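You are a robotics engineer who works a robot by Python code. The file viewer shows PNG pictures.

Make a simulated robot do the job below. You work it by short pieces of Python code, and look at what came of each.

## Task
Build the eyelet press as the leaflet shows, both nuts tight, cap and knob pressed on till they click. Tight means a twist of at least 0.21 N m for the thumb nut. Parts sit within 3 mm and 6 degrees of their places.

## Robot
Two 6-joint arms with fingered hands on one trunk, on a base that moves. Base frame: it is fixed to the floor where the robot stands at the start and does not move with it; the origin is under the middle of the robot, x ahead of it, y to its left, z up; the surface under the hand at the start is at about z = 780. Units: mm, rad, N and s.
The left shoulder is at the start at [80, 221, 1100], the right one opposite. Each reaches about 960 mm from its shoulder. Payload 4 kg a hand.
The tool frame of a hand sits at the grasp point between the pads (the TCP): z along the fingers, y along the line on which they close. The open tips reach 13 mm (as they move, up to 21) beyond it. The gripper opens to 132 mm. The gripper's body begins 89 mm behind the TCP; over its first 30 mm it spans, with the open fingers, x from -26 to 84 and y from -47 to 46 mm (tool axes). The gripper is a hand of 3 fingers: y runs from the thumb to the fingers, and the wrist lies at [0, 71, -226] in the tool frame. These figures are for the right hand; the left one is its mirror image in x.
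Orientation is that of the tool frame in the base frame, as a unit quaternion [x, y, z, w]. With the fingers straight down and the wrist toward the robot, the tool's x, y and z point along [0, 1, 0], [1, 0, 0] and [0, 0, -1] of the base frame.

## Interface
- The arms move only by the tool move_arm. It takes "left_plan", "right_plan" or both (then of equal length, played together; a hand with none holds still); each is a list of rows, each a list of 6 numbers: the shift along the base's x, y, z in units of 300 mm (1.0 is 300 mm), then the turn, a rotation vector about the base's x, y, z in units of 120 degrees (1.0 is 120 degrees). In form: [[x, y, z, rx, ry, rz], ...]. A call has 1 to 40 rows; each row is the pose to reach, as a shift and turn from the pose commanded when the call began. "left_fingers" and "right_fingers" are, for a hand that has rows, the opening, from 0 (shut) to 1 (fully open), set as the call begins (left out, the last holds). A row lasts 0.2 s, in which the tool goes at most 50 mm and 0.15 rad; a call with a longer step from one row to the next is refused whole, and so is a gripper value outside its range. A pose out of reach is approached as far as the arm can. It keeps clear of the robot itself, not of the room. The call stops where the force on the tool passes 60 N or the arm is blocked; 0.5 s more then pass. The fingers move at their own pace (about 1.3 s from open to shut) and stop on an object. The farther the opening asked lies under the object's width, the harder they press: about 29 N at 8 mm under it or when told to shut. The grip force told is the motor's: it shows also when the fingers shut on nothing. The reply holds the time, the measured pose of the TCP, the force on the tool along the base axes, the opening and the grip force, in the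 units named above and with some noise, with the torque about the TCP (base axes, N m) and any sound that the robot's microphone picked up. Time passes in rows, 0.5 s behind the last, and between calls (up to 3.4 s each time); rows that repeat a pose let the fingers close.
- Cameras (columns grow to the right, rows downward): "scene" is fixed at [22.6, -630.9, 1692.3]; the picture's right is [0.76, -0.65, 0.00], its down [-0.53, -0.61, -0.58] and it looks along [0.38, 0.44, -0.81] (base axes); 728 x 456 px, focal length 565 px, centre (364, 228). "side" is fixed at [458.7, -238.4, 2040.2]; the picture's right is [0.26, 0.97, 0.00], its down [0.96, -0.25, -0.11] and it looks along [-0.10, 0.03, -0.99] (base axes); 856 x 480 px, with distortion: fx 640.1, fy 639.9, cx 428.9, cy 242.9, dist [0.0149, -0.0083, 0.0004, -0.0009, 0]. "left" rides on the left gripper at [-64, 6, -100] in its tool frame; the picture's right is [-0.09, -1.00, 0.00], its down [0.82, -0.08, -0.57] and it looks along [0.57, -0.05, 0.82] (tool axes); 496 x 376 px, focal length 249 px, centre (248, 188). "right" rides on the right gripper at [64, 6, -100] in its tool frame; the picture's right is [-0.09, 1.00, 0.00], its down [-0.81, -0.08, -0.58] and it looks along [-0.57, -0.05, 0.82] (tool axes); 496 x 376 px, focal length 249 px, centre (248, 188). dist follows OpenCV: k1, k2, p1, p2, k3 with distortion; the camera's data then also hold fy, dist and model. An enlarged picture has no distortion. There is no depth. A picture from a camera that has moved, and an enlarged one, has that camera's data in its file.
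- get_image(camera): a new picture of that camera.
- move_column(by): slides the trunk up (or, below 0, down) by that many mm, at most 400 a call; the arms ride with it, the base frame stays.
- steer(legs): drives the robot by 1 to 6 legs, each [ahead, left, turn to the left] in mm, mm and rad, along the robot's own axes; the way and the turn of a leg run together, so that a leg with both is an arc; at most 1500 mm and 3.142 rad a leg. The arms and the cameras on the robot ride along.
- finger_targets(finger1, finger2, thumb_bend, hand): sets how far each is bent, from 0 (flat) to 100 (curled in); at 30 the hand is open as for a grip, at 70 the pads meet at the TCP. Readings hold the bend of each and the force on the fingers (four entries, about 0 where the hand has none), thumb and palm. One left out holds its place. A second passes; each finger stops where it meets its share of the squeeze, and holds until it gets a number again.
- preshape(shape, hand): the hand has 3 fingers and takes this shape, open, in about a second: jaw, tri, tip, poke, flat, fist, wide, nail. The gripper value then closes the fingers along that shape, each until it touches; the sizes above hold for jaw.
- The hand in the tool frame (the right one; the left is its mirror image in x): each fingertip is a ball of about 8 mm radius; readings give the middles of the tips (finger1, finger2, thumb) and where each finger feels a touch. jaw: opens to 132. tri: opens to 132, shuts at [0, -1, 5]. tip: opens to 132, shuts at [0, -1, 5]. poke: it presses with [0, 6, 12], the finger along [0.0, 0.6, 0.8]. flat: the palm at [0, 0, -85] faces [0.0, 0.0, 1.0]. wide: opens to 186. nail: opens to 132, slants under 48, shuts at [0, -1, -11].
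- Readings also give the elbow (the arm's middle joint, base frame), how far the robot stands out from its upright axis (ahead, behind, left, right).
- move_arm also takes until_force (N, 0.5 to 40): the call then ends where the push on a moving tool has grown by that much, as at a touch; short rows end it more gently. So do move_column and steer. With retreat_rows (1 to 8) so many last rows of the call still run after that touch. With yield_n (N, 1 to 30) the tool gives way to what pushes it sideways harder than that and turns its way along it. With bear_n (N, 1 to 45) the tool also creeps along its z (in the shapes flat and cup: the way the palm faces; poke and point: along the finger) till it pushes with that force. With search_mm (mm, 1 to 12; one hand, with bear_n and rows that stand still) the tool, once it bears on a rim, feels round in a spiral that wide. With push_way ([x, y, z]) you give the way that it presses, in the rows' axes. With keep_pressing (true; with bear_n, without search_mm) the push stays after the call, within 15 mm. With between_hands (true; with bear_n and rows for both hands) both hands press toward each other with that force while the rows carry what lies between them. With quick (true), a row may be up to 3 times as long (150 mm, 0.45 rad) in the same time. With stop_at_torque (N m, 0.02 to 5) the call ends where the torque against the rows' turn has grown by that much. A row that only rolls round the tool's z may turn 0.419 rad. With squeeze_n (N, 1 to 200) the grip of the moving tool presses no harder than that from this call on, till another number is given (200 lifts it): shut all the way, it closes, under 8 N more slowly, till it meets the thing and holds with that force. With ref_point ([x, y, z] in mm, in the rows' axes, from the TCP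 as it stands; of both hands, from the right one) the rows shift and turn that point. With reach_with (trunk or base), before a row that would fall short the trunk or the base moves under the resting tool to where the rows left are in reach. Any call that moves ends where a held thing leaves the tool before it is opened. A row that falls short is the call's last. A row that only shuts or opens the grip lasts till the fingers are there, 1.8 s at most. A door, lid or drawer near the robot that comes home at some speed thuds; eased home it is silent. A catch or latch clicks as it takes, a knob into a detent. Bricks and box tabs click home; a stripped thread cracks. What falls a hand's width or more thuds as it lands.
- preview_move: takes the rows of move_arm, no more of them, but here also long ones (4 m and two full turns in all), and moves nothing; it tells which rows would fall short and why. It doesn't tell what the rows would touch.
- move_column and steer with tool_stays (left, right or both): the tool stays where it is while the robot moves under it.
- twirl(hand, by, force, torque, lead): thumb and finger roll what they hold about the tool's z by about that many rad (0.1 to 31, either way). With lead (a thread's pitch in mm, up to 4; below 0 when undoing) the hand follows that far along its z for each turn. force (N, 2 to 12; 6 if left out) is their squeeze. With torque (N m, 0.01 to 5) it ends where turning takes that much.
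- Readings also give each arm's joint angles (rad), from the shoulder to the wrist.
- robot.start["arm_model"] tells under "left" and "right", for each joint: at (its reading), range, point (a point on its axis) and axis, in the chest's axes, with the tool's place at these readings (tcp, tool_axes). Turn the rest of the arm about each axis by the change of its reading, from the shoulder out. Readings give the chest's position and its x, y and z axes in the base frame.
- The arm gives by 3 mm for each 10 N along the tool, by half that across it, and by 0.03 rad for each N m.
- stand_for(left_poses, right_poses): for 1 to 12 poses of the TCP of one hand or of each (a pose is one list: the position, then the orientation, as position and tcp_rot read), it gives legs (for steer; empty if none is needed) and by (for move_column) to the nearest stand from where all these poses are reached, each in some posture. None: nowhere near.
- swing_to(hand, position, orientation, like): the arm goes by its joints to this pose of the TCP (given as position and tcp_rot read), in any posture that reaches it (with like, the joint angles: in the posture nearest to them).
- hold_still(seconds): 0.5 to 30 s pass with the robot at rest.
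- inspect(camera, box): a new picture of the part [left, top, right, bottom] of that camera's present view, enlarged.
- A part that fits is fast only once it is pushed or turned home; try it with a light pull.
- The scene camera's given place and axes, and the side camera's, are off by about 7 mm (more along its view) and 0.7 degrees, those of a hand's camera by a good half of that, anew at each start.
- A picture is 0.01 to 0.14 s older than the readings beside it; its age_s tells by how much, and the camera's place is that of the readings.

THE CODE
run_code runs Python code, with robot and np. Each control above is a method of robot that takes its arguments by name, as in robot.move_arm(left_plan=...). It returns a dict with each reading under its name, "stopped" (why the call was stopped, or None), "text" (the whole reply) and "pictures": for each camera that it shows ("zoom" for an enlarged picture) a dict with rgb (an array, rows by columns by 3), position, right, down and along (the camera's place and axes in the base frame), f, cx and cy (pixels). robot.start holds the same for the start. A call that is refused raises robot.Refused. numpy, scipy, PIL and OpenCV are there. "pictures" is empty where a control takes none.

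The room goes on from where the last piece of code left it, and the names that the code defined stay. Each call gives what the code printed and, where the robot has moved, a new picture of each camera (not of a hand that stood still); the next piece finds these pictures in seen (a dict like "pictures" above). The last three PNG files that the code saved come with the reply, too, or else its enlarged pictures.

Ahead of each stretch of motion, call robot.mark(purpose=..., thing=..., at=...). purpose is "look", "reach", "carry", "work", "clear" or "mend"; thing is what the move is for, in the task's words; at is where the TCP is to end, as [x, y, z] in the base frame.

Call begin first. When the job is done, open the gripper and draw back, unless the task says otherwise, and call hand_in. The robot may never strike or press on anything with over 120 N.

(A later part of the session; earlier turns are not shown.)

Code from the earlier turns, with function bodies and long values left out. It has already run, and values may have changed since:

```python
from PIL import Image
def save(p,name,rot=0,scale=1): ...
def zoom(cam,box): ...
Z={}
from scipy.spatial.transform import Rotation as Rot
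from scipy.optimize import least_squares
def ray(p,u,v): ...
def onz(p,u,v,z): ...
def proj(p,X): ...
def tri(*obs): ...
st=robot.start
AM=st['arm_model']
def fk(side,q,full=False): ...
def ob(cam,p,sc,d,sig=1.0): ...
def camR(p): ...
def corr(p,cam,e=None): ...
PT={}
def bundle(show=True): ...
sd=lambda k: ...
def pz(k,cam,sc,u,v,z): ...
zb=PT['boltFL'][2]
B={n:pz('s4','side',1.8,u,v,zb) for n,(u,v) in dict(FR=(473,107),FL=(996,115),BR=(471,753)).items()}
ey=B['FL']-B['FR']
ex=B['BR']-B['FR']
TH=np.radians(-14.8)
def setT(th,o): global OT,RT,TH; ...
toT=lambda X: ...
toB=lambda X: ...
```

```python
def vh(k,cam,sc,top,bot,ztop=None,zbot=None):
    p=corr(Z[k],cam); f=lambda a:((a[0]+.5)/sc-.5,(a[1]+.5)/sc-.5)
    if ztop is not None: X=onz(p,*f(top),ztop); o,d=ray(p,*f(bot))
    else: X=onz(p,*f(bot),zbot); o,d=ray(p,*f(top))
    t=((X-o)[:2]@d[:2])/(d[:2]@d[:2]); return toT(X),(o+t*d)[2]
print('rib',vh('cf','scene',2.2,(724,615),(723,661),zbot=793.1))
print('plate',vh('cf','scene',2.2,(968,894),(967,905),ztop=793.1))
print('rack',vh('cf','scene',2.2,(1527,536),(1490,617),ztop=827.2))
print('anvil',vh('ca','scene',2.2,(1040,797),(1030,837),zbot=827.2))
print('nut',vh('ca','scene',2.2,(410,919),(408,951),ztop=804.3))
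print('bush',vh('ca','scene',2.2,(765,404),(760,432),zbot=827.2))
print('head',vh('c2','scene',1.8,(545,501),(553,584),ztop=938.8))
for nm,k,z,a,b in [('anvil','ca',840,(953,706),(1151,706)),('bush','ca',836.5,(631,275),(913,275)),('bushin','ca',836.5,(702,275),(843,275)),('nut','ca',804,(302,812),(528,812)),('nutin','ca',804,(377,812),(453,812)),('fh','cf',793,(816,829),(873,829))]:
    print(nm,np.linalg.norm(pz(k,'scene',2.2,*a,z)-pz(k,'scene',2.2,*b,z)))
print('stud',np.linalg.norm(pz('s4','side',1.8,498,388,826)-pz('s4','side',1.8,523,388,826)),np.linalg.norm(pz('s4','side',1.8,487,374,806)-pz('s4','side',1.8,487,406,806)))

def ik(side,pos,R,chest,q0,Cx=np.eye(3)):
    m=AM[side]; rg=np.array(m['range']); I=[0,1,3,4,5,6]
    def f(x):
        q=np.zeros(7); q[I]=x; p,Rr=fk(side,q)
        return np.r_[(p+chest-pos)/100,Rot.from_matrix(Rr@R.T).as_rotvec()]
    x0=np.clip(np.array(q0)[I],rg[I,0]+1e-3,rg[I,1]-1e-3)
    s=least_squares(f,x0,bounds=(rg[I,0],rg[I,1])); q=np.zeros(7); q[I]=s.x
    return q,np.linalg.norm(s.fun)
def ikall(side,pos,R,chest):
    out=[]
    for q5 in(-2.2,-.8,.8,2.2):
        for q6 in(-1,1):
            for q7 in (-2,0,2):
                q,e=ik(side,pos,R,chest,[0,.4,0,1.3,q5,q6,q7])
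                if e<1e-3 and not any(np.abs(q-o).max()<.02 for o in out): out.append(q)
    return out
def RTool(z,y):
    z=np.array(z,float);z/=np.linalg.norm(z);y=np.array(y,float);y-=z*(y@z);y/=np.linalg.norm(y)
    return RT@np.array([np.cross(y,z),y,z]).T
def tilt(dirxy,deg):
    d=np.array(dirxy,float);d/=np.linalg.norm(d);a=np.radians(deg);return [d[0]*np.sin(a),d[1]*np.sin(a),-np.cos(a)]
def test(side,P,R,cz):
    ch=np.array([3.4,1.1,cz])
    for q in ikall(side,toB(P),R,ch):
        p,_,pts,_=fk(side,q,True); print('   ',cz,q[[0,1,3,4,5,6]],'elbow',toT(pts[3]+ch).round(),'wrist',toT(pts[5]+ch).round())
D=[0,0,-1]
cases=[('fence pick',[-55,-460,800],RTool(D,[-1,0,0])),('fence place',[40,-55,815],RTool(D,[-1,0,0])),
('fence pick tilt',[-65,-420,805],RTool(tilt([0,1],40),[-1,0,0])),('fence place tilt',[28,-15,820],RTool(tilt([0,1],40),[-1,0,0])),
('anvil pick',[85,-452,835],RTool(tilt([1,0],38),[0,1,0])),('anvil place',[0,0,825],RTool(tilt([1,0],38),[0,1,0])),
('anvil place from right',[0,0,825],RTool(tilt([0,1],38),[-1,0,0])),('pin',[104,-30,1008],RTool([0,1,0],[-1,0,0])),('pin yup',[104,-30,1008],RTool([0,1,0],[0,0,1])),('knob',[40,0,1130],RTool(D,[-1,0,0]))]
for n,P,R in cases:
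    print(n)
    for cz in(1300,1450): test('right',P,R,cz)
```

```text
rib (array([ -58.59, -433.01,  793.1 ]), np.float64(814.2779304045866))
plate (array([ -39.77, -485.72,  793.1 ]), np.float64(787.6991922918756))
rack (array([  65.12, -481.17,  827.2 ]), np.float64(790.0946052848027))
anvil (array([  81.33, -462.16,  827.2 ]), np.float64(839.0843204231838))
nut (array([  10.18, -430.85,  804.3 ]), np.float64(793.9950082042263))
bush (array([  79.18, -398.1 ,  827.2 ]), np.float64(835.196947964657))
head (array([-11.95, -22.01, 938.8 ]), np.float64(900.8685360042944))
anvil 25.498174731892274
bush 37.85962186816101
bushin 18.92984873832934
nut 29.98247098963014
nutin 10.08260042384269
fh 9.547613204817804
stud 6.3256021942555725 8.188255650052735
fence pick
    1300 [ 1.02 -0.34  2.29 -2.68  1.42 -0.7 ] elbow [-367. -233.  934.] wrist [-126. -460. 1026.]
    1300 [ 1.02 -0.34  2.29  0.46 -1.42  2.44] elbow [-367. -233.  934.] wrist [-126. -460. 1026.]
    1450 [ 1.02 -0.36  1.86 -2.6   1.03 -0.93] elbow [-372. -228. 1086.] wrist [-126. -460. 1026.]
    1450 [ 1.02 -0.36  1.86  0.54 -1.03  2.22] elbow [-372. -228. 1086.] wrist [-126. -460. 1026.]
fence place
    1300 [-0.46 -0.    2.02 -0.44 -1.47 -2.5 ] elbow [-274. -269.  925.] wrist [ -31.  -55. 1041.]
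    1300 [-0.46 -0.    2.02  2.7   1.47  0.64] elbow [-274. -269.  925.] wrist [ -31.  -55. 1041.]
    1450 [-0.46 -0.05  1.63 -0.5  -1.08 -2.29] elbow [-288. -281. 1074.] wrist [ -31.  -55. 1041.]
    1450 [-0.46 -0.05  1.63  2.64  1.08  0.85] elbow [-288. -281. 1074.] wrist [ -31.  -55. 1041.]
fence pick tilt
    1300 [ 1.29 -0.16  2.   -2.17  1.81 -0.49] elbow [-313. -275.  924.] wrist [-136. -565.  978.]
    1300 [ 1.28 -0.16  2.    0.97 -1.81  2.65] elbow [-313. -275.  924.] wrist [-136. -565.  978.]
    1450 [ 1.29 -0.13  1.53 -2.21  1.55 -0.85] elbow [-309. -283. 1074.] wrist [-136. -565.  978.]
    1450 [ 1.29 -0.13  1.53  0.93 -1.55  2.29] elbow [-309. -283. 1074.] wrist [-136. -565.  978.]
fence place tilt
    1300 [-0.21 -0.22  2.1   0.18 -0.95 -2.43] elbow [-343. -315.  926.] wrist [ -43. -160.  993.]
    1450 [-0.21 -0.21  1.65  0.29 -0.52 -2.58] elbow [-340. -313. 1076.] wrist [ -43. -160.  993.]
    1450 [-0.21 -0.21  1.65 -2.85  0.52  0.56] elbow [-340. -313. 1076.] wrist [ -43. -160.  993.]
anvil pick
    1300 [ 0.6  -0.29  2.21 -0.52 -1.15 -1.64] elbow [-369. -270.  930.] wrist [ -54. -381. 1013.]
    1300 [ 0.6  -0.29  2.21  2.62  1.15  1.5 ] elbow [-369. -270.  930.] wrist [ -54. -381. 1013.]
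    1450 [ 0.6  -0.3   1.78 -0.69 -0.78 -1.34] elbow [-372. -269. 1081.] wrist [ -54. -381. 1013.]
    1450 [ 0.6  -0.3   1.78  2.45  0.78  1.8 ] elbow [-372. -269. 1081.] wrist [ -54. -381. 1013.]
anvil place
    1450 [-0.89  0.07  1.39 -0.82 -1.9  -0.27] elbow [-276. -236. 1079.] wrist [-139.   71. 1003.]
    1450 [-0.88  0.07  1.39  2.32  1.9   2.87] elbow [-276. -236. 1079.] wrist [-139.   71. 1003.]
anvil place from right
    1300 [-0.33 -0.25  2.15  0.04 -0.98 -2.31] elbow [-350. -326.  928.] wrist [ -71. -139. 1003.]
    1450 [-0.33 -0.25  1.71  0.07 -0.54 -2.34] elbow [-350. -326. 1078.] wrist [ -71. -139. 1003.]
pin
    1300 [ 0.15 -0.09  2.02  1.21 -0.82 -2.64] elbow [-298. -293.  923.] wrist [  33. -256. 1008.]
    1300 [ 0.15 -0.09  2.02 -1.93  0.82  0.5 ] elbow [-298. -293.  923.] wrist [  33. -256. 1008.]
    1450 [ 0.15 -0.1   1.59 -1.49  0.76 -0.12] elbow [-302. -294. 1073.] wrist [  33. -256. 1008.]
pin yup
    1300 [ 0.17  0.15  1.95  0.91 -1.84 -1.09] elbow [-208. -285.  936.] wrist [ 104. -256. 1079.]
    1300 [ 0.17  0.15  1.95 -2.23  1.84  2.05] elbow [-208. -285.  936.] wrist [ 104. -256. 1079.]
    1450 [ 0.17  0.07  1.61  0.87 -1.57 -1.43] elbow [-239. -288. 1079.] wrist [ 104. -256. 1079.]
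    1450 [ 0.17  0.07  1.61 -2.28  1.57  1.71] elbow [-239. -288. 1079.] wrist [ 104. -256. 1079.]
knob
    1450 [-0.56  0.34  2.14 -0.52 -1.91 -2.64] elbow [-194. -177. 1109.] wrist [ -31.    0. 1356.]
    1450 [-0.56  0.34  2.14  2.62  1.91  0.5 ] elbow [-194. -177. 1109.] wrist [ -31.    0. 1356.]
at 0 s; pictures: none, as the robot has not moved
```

```python
Z['ch']=zoom('scene',[190,0,370,210]); 
def tool(r,s): return np.array(r[s+'_position']),Rot.from_quat(r[s+'_tcp_rot']).as_matrix()
from PIL import ImageDraw
def overlay(p,cam,name,sc,pts=(),lines=()):
    q=corr(p,cam); im=Image.fromarray(p['rgb'].astype(np.uint8)).resize((int(p['rgb'].shape[1]*sc),int(p['rgb'].shape[0]*sc)),Image.LANCZOS); d=ImageDraw.Draw(im)
    f=lambda X:(proj(q,np.asarray(X,float))+.5)*sc-.5
    for X in pts:
        u,v=f(X); d.line([u-6,v,u+6,v],fill=(255,0,255)); d.line([u,v-6,u,v+6],fill=(255,0,255))
    for L in lines: d.line([tuple(a) for a in f(L)],fill=(0,255,255))
    im.save(name)
p0,R0=tool(st,'right'); W=lambda a:np.asarray(a,float)@R0.T+p0
box=lambda x0,x1,y0,y1,z:[[x0,y0,z],[x1,y0,z],[x1,y1,z],[x0,y1,z],[x0,y0,z]]
overlay(Z['ch'],'scene','a.png',2.0,pts=list(W(st['right_fingertips']))+[W([64,6,-100]),W([0,0,-85]),W([0,25,-172])],lines=[W(box(-26,26,-47,46,-89)),W(box(-26,26,-47,46,-119))])
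for cz in (1350,1400,1450,1500):
  for ph in (42,46):
    print(cz,ph)
    test('right',[-63,-422,810],RTool(tilt([0,1],ph),[-1,0,0]),cz); test('right',[28,-16,826],RTool(tilt([0,1],ph),[-1,0,0]),cz)
```

```text
1350 42
    1350 [ 1.29 -0.15  1.84 -2.17  1.75 -0.59] elbow [-311. -278.  974.] wrist [-134. -573.  978.]
    1350 [ 1.29 -0.15  1.84  0.97 -1.75  2.55] elbow [-311. -278.  974.] wrist [-134. -573.  978.]
    1350 [-0.19 -0.25  1.97  0.25 -0.79 -2.5 ] elbow [-351. -318.  977.] wrist [ -43. -167.  994.]
1350 46
    1350 [ 1.31 -0.12  1.79 -2.13  1.77 -0.58] elbow [-306. -287.  973.] wrist [-134. -584.  967.]
    1350 [ 1.31 -0.12  1.79  1.01 -1.77  2.57] elbow [-306. -287.  973.] wrist [-134. -584.  967.]
    1350 [-0.15 -0.26  1.95  0.37 -0.74 -2.56] elbow [-357. -318.  978.] wrist [ -43. -178.  983.]
    1350 [-0.15 -0.26  1.95 -2.78  0.74  0.58] elbow [-357. -318.  978.] wrist [ -43. -178.  983.]
1400 42
    1400 [ 1.29 -0.14  1.69 -2.19  1.66 -0.71] elbow [-310. -281. 1024.] wrist [-134. -573.  978.]
    1400 [ 1.29 -0.14  1.69  0.96 -1.66  2.43] elbow [-310. -281. 1024.] wrist [-134. -573.  978.]
    1400 [-0.19 -0.24  1.83  0.3  -0.65 -2.55] elbow [-350. -318. 1027.] wrist [ -43. -167.  994.]
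    1400 [-0.19 -0.24  1.83 -2.84  0.65  0.59] elbow [-350. -318. 1027.] wrist [ -43. -167.  994.]
1400 46
    1400 [ 1.31 -0.11  1.63 -2.15  1.7  -0.7 ] elbow [-304. -291. 1023.] wrist [-134. -584.  967.]
    1400 [ 1.31 -0.11  1.63  0.99 -1.7   2.44] elbow [-304. -291. 1023.] wrist [-134. -584.  967.]
    1400 [-0.15 -0.25  1.8   0.44 -0.61 -2.65] elbow [-354. -317. 1028.] wrist [ -43. -178.  983.]
    1400 [-0.15 -0.25  1.8  -2.7   0.61  0.49] elbow [-354. -317. 1028.] wrist [ -43. -178.  983.]
1450 42
    1450 [ 1.29 -0.11  1.51 -2.19  1.58 -0.83] elbow [-304. -290. 1073.] wrist [-134. -573.  978.]
    1450 [ 1.29 -0.11  1.51  0.95 -1.58  2.31] elbow [-304. -290. 1073.] wrist [-134. -573.  978.]
    1450 [-0.19 -0.22  1.66  0.37 -0.52 -2.64] elbow [-343. -314. 1076.] wrist [ -43. -167.  994.]
    1450 [-0.19 -0.22  1.66 -2.77  0.52  0.5 ] elbow [-343. -314. 1076.] wrist [ -43. -167.  994.]
1450 46
    1450 [ 1.31 -0.08  1.44 -2.16  1.61 -0.83] elbow [-298. -301. 1073.] wrist [-134. -584.  967.]
    1450 [ 1.31 -0.08  1.44  0.98 -1.61  2.32] elbow [-298. -301. 1073.] wrist [-134. -584.  967.]
    1450 [-0.15 -0.23  1.63  0.55 -0.48 -2.78] elbow [-345. -313. 1076.] wrist [ -43. -178.  983.]
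    1450 [-0.15 -0.23  1.63 -2.59  0.48  0.36] elbow [-345. -313. 1076.] wrist [ -43. -178.  983.]
1500 42
    1500 [ 1.29 -0.06  1.31 -2.19  1.49 -0.96] elbow [-295. -306. 1124.] wrist [-134. -573.  978.]
    1500 [ 1.29 -0.06  1.31  0.95 -1.49  2.18] elbow [-295. -306. 1124.] wrist [-134. -573.  978.]
    1500 [-0.19 -0.18  1.47  0.5  -0.38 -2.78] elbow [-329. -307. 1124.] wrist [ -43. -167.  994.]
    1500 [-0.19 -0.18  1.47 -2.64  0.38  0.36] elbow [-329. -307. 1124.] wrist [ -43. -167.  994.]
1500 46
    1500 [ 1.31 -0.02  1.23 -2.16  1.52 -0.96] elbow [-287. -320. 1125.] wrist [-134. -584.  967.]
    1500 [-1.83 -1.15  1.23 -1.7  -0.99  0.92] elbow [-139. -576. 1311.] wrist [-134. -584.  967.]
    1500 [ 1.31 -0.02  1.23  0.98 -1.52  2.18] elbow [-287. -320. 1125.] wrist [-134. -584.  967.]
    1500 [-0.15 -0.18  1.43 -2.38  0.36  0.13] elbow [-329. -306. 1124.] wrist [ -43. -178.  983.]
at 0 s; pictures: a.png
```

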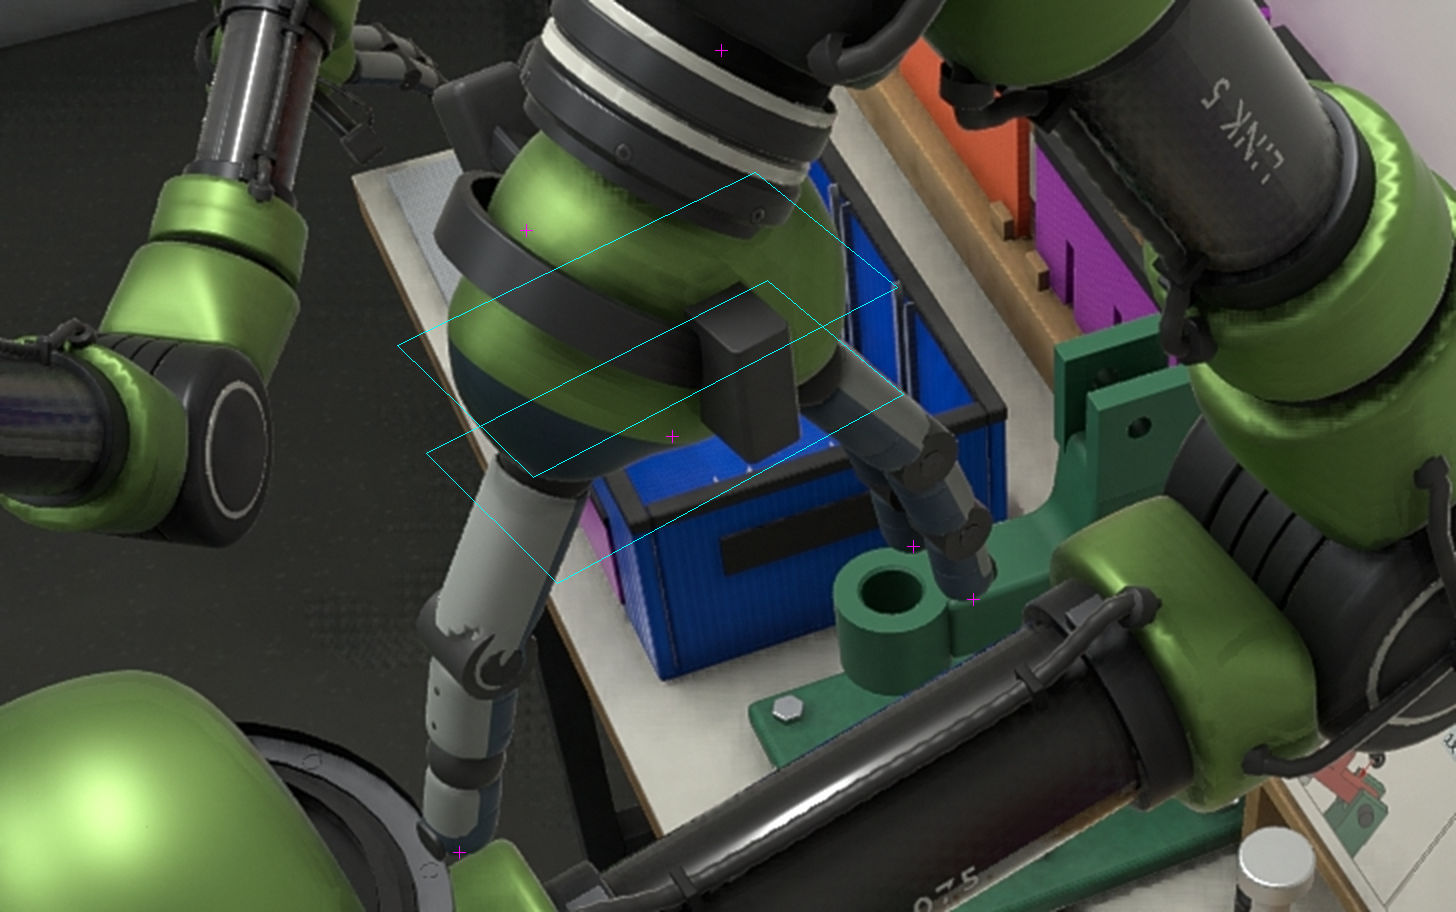

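```python
LAST=dict(st)
def upd(r,quiet=False,sides=('right',)):
    LAST.update({k:v for k,v in r.items() if k!='pictures'})
    if not quiet:
        print('t',r.get('t'),'stopped:',r.get('stopped'))
        for s in sides:
            p,R=tool(LAST,s)
            print(s,'T',toT(p),'z',RT.T@R[:,2],'y',RT.T@R[:,1],'F',RT.T@np.array(LAST[s+'_force']),'M',RT.T@np.array(LAST[s+'_moment']),'open',LAST[s+'_opening'],'grip',LAST[s+'_finger_force'],'q',np.array(LAST[s+'_joint angles'])[[0,1,3,4,5,6]])
        known=tuple(k for k in st if k not in('text','stopped','pictures'))
        for l in r['text'].split('\n'):
            if l.split(':')[0] not in known: print('  >',l)
    return r
def fing(s): print(s,'bend',LAST[s+'_bend'],'ff',LAST[s+'_finger forces'],'tips',LAST[s+'_fingertips'])
def poses(side,wps,v=45.,w=.135,blend=30.,ease=True,start=None):
    """wps: list of (T-position, R or None); smooth rows through them"""
    p0,R0=start if start else tool(LAST,side); P=[p0];Rs=[R0]
    for p,R in wps: P.append(toB(p) if p is not None else P[-1]); Rs.append(Rs[-1] if R is None else R)
    dense=[];seg=[]
    for i in range(len(P)-1):
        rv=Rot.from_matrix(Rs[i+1]@Rs[i].T).as_rotvec(); L=max(np.linalg.norm(P[i+1]-P[i]),np.linalg.norm(rv)*v/w,1e-3); n=max(int(L*2),2)
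        for s in np.arange(n)/n: dense.append(np.r_[P[i]+s*(P[i+1]-P[i]),(Rot.from_rotvec(rv*s)*Rot.from_matrix(Rs[i])).as_quat()])
    dense.append(np.r_[P[-1],Rot.from_matrix(Rs[-1]).as_quat()]); dense=np.array(dense)
    for i in range(1,len(dense)):
        if dense[i,3:]@dense[i-1,3:]<0: dense[i,3:]*=-1
    N=len(dense); cs=np.vstack([np.zeros(7),np.cumsum(dense,0)]); sm=dense.copy()
    for i in range(N):
        h=min(int(blend*2),i,N-1-i); sm[i]=(cs[i+h+1]-cs[i-h])/(2*h+1)
    rr=Rot.from_quat(sm[:,3:]); ds=np.maximum(np.linalg.norm(np.diff(sm[:,:3],axis=0),axis=1)/v,(rr[1:]*rr[:-1].inv()).magnitude()/w); S=np.r_[0,np.cumsum(ds)]
    n=1
    while True:
        sp=np.ones(n)
        if ease and n>=3: sp=np.minimum(1,np.minimum(np.arange(1,n+1)*.45,np.arange(n,0,-1)*.36))
        if sp.sum()>=S[-1]: break
        n+=1
    ts=np.cumsum(sp)/sp.sum()*S[-1]
    out=[]
    for t in ts:
        x=np.array([np.interp(t,S,sm[:,k]) for k in range(7)]); out.append((x[:3],Rot.from_quat(x[3:]).as_matrix()))
    return out
def rows(side,ps,start=None):
    p0,R0=start if start else tool(LAST,side)
    return [list(map(float,np.r_[(p-p0)/300,Rot.from_matrix(R@R0.T).as_rotvec()/np.radians(120)])) for p,R in ps]
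def track(side,ps,q=None,show=True):
    q=np.array(LAST[side+'_joint angles'] if q is None else q); ch=np.array(LAST['chest position']); Q=[];E=[]
    for p,R in ps: q,e=ik(side,p,R,ch,q); Q.append(q);E.append(e)
    Q=np.array(Q)
    if show: print(len(ps),'rows, max err',round(max(E),4),'qmin',Q.min(0)[[0,1,3,4,5,6]],'qmax',Q.max(0)[[0,1,3,4,5,6]],'qend',Q[-1][[0,1,3,4,5,6]],'max dq',np.abs(np.diff(Q,axis=0)).max().round(2) if len(Q)>1 else 0)
    return Q
def go(side,wps,fingers=None,hold=0,v=45.,w=.135,blend=30.,ease=True,quiet=False,**kw):
    rw=rows(side,poses(side,wps,v,w,blend,ease)); rw+=[rw[-1]]*hold
    a={side+'_plan':rw}
    if fingers is not None: a[side+'_fingers']=float(fingers)
    return upd(robot.move_arm(**a,**kw),quiet,(side,))
def mark(purpose,thing,P): robot.mark(purpose=purpose,thing=thing,at=[float(x) for x in toB(P)])
def cur(side): p,R=tool(LAST,side); return toT(p),R
def quat(R): return [float(x) for x in Rot.from_matrix(R).as_quat()]
def yaw(deg): return Rot.from_rotvec([0,0,np.radians(deg)]).as_matrix()
fa=toT(PT['fenceholeL'])-toT(PT['fenceholeR']); fyaw=np.degrees(np.arctan2(-fa[0],fa[1])); print(fyaw,(toT(PT['fenceholeL'])+toT(PT['fenceholeR']))/2)
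RF=yaw(fyaw)@RTool(tilt([0,1],42),[-1,0,0])
ch=np.array([3.4,1.1,1490]); Ppre=np.array([-66,-490,930.])
q1,e=ik('right',toB(Ppre),RF,ch,[1.3,0,0,1.3,-2.2,1.5,-.9]); print(q1,e)
q0=np.array(st['right_joint angles'])
for s in np.linspace(0,1,9):
    p,R,pts,_=fk('right',q0+s*(q1-q0),True); print(toT(p+ch).round(),toT(pts[3]+ch).round(),toT(pts[5]+ch).round())
```

```text
-1.9260688262969665 [ -51.41 -407.21  793.16]
[ 1.4  -0.    0.    1.64 -2.18  1.77 -0.69] 1.8262272577239905e-15
[-154. -286. 1616.] [  68. -247. 1536.] [ -88. -267. 1843.]
[-120. -252. 1601.] [  73. -306. 1461.] [   0. -304. 1798.]
[ -55. -236. 1578.] [  53. -362. 1387.] [  70. -366. 1731.]
[  27. -255. 1531.] [  12. -408. 1317.] [ 111. -444. 1645.]
[ 101. -309. 1452.] [ -45. -436. 1254.] [ 118. -527. 1544.]
[ 137. -388. 1339.] [-112. -442. 1201.] [  89. -600. 1432.]
[ 119. -463. 1202.] [-180. -425. 1159.] [  29. -649. 1316.]
[  46. -505. 1058.] [-241. -385. 1130.] [ -53. -664. 1202.]
[ -66. -490.  930.] [-287. -327. 1115.] [-142. -639. 1098.]
at 0 s; pictures: none, as the robot has not moved
```

```python
mark('reach','fence',Ppre)
r=upd(robot.move_column(by=390),sides=('right','left')); print(LAST['chest position'])
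r=upd(robot.swing_to(hand='right',position=[float(x) for x in toB(Ppre)],orientation=quat(RF),like=[float(x) for x in q1]))
print(LAST['chest position'],LAST['robot x, y, heading'])
```

```text
t 5.3 stopped: None
right T [-150.01 -282.88 1613.5 ] z [-0.  0. -1.] y [ 0.96  0.26 -0.  ] F [-0.37  0.21 -0.6 ] M [-0.    0.01  0.02] open 131.9 grip 0.0 q [ 0.14  1.59  2.13  0.09  1.87 -0.08]
left T [-104.64  699.69 1098.7 ] z [ 0.23  0.42 -0.88] y [0.92 0.19 0.33] F [ 0.66 -0.13  0.1 ] M [-0.    0.01  0.  ] open 132.0 grip 0.0 q [ 0.72  0.65  1.35 -0.53 -2.01 -0.82]
[5.1, 1.8, 1488.7]
t 10.6 stopped: None
right T [ -66.7  -489.98  929.9 ] z [ 0.02  0.67 -0.74] y [-1.    0.03  0.  ] F [ 0.25 -0.14  0.1 ] M [ 0.06  0.03 -0.02] open 131.9 grip 0.1 q [ 1.4  -0.01  1.64 -2.17  1.78 -0.69]
[2.7, 0.5, 1487.3] [-1.2, 3.4, -0.004]
at 11 s; pictures: scene, right, left, side
```

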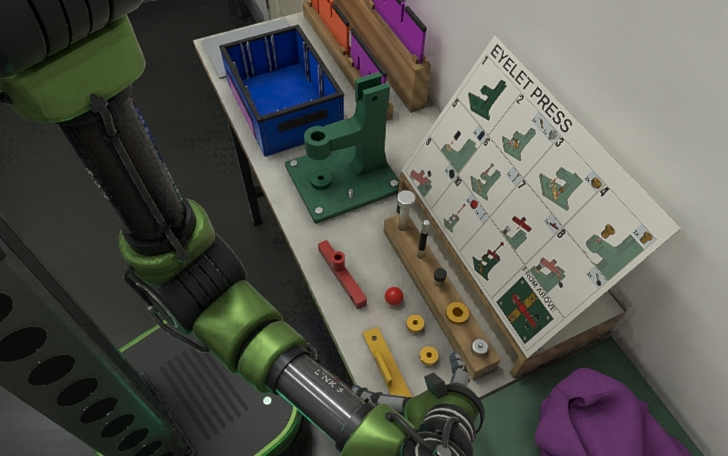

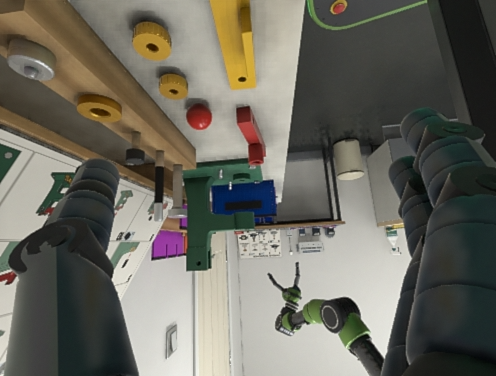

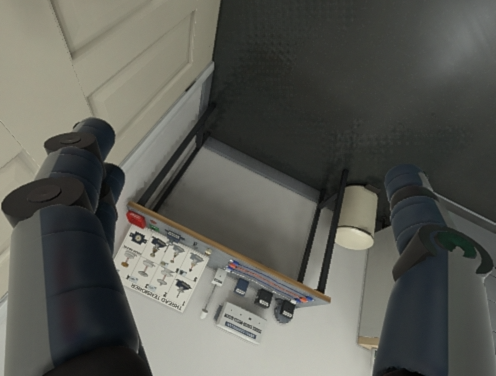

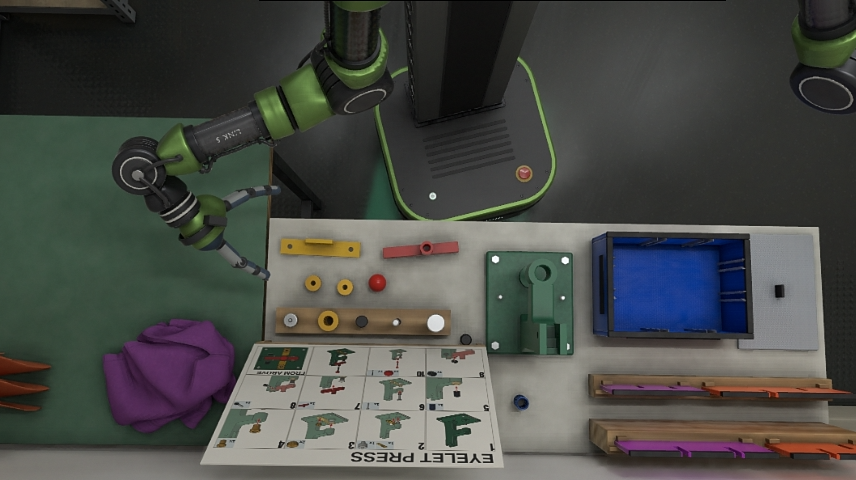

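```python
Z['c3']=zoom('scene',[275,140,405,225]); save(Z['c3'],'a.png',0,2.2)
Z['r2']=zoom('right',[140,140,290,280]); Z['r2']['grp']='r2'; save(Z['r2'],'b.png',0,3)
Z['r3']=zoom('right',[0,0,280,175]); Z['r3']['grp']='r2'; save(Z['r3'],'c.png',0,3)
```

```text
at 11 s; pictures: a.png, b.png, c.png
```

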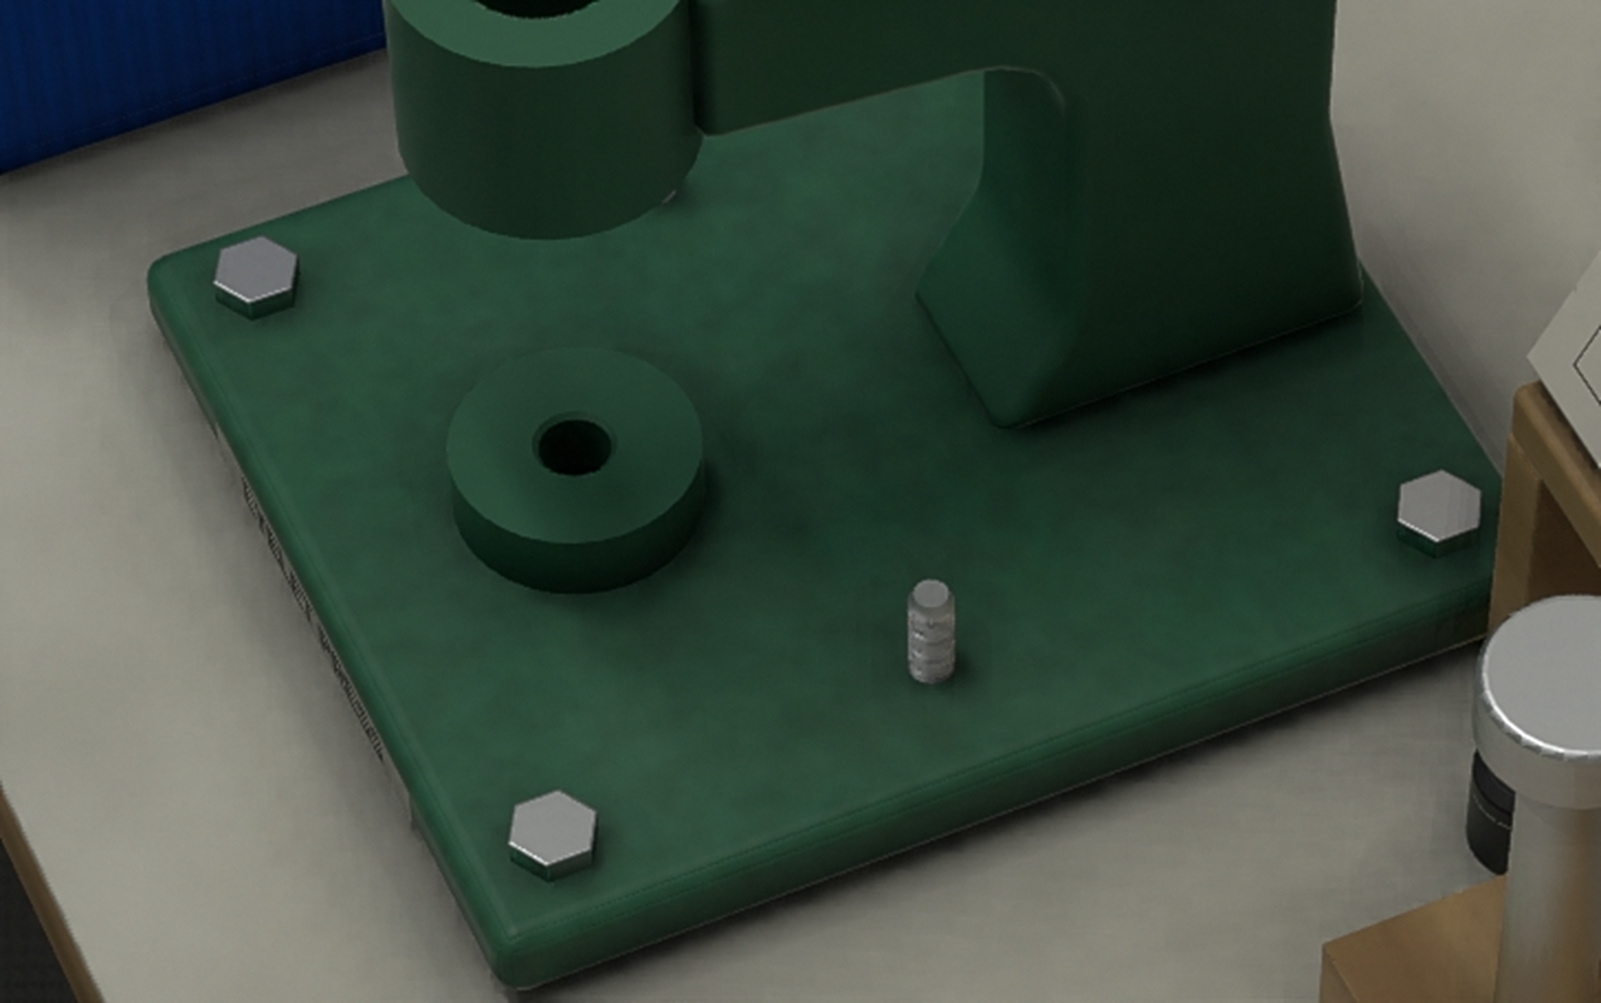

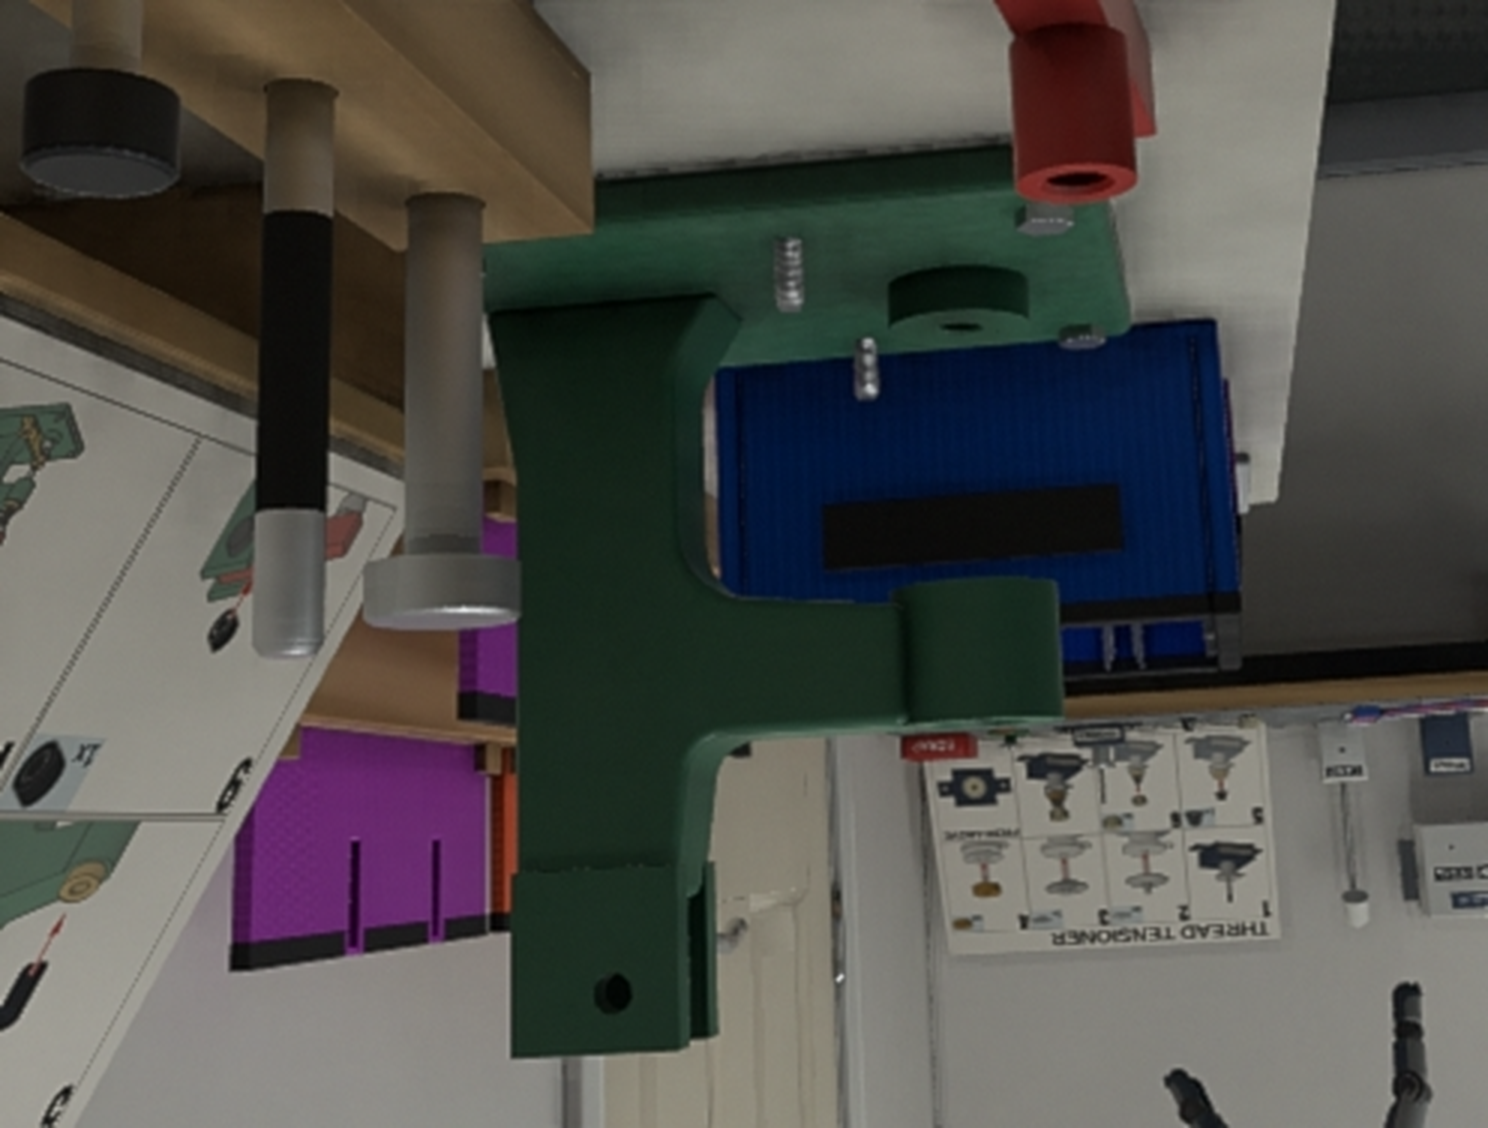

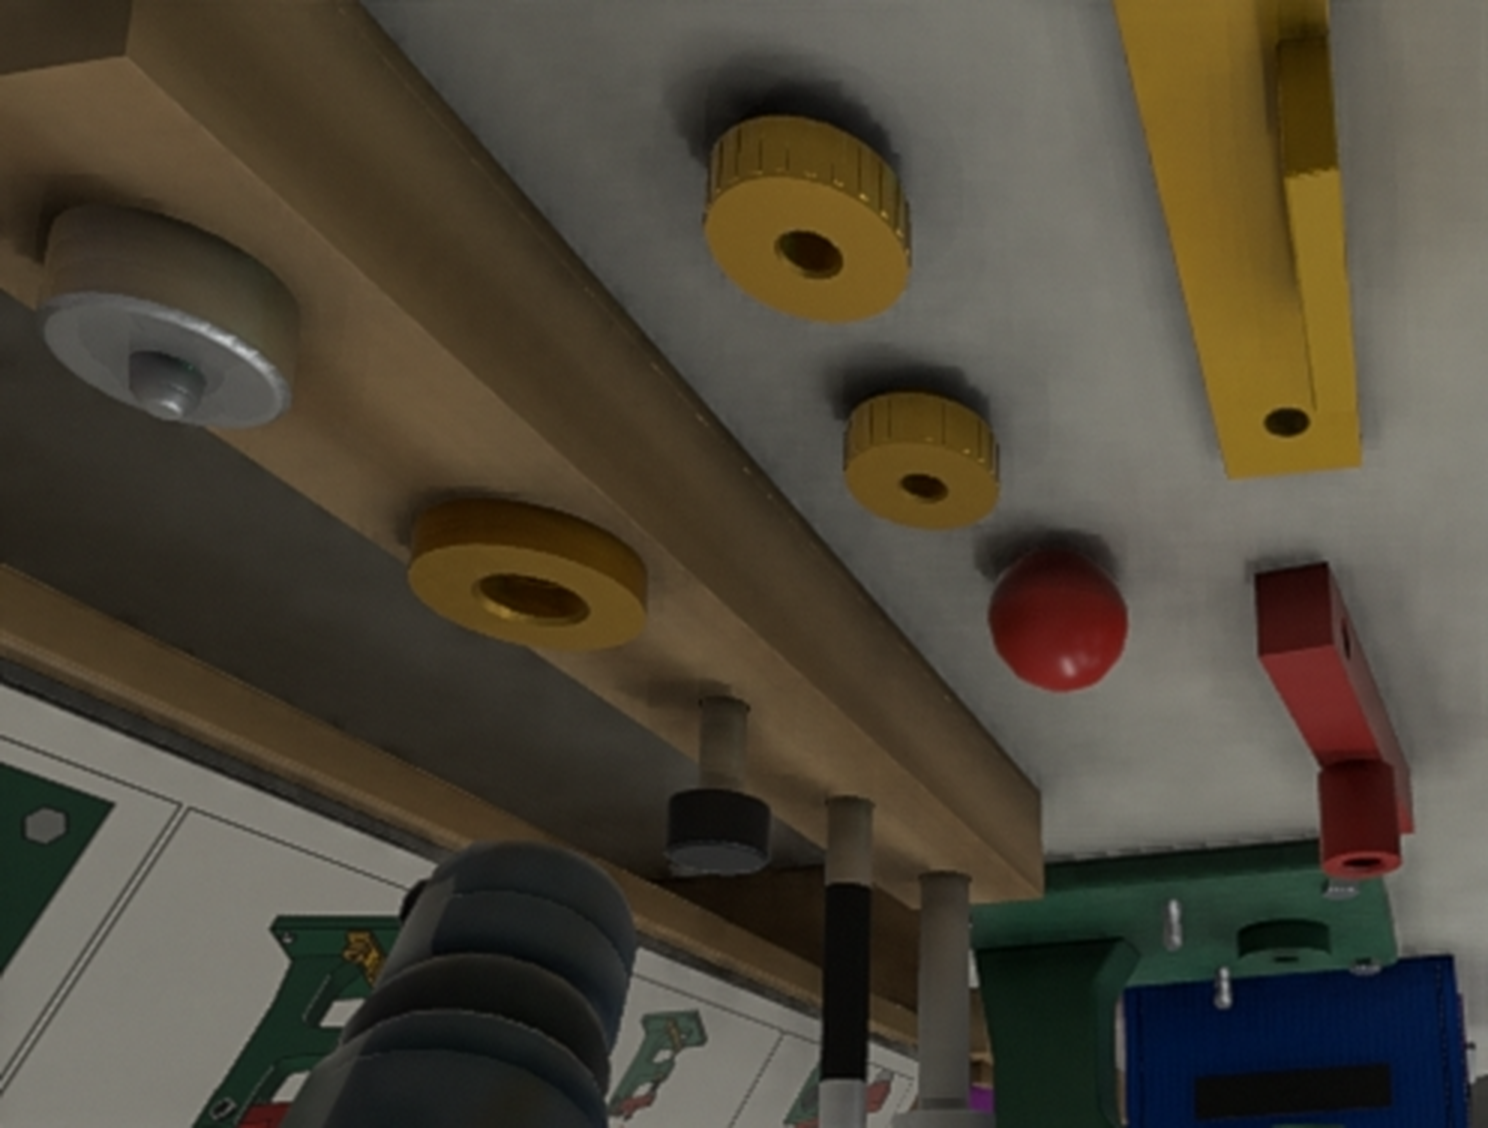

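```python
Z['s5']=zoom('side',[345,235,487,350]); save(Z['s5'],'a.png',0,2)
Z['c4']=zoom('scene',[300,65,420,165]); save(Z['c4'],'b.png',0,2.2)
Z['s6']=zoom('side',[190,170,330,290]); save(Z['s6'],'c.png',0,2)
```

```text
at 11 s; pictures: a.png, b.png, c.png
```

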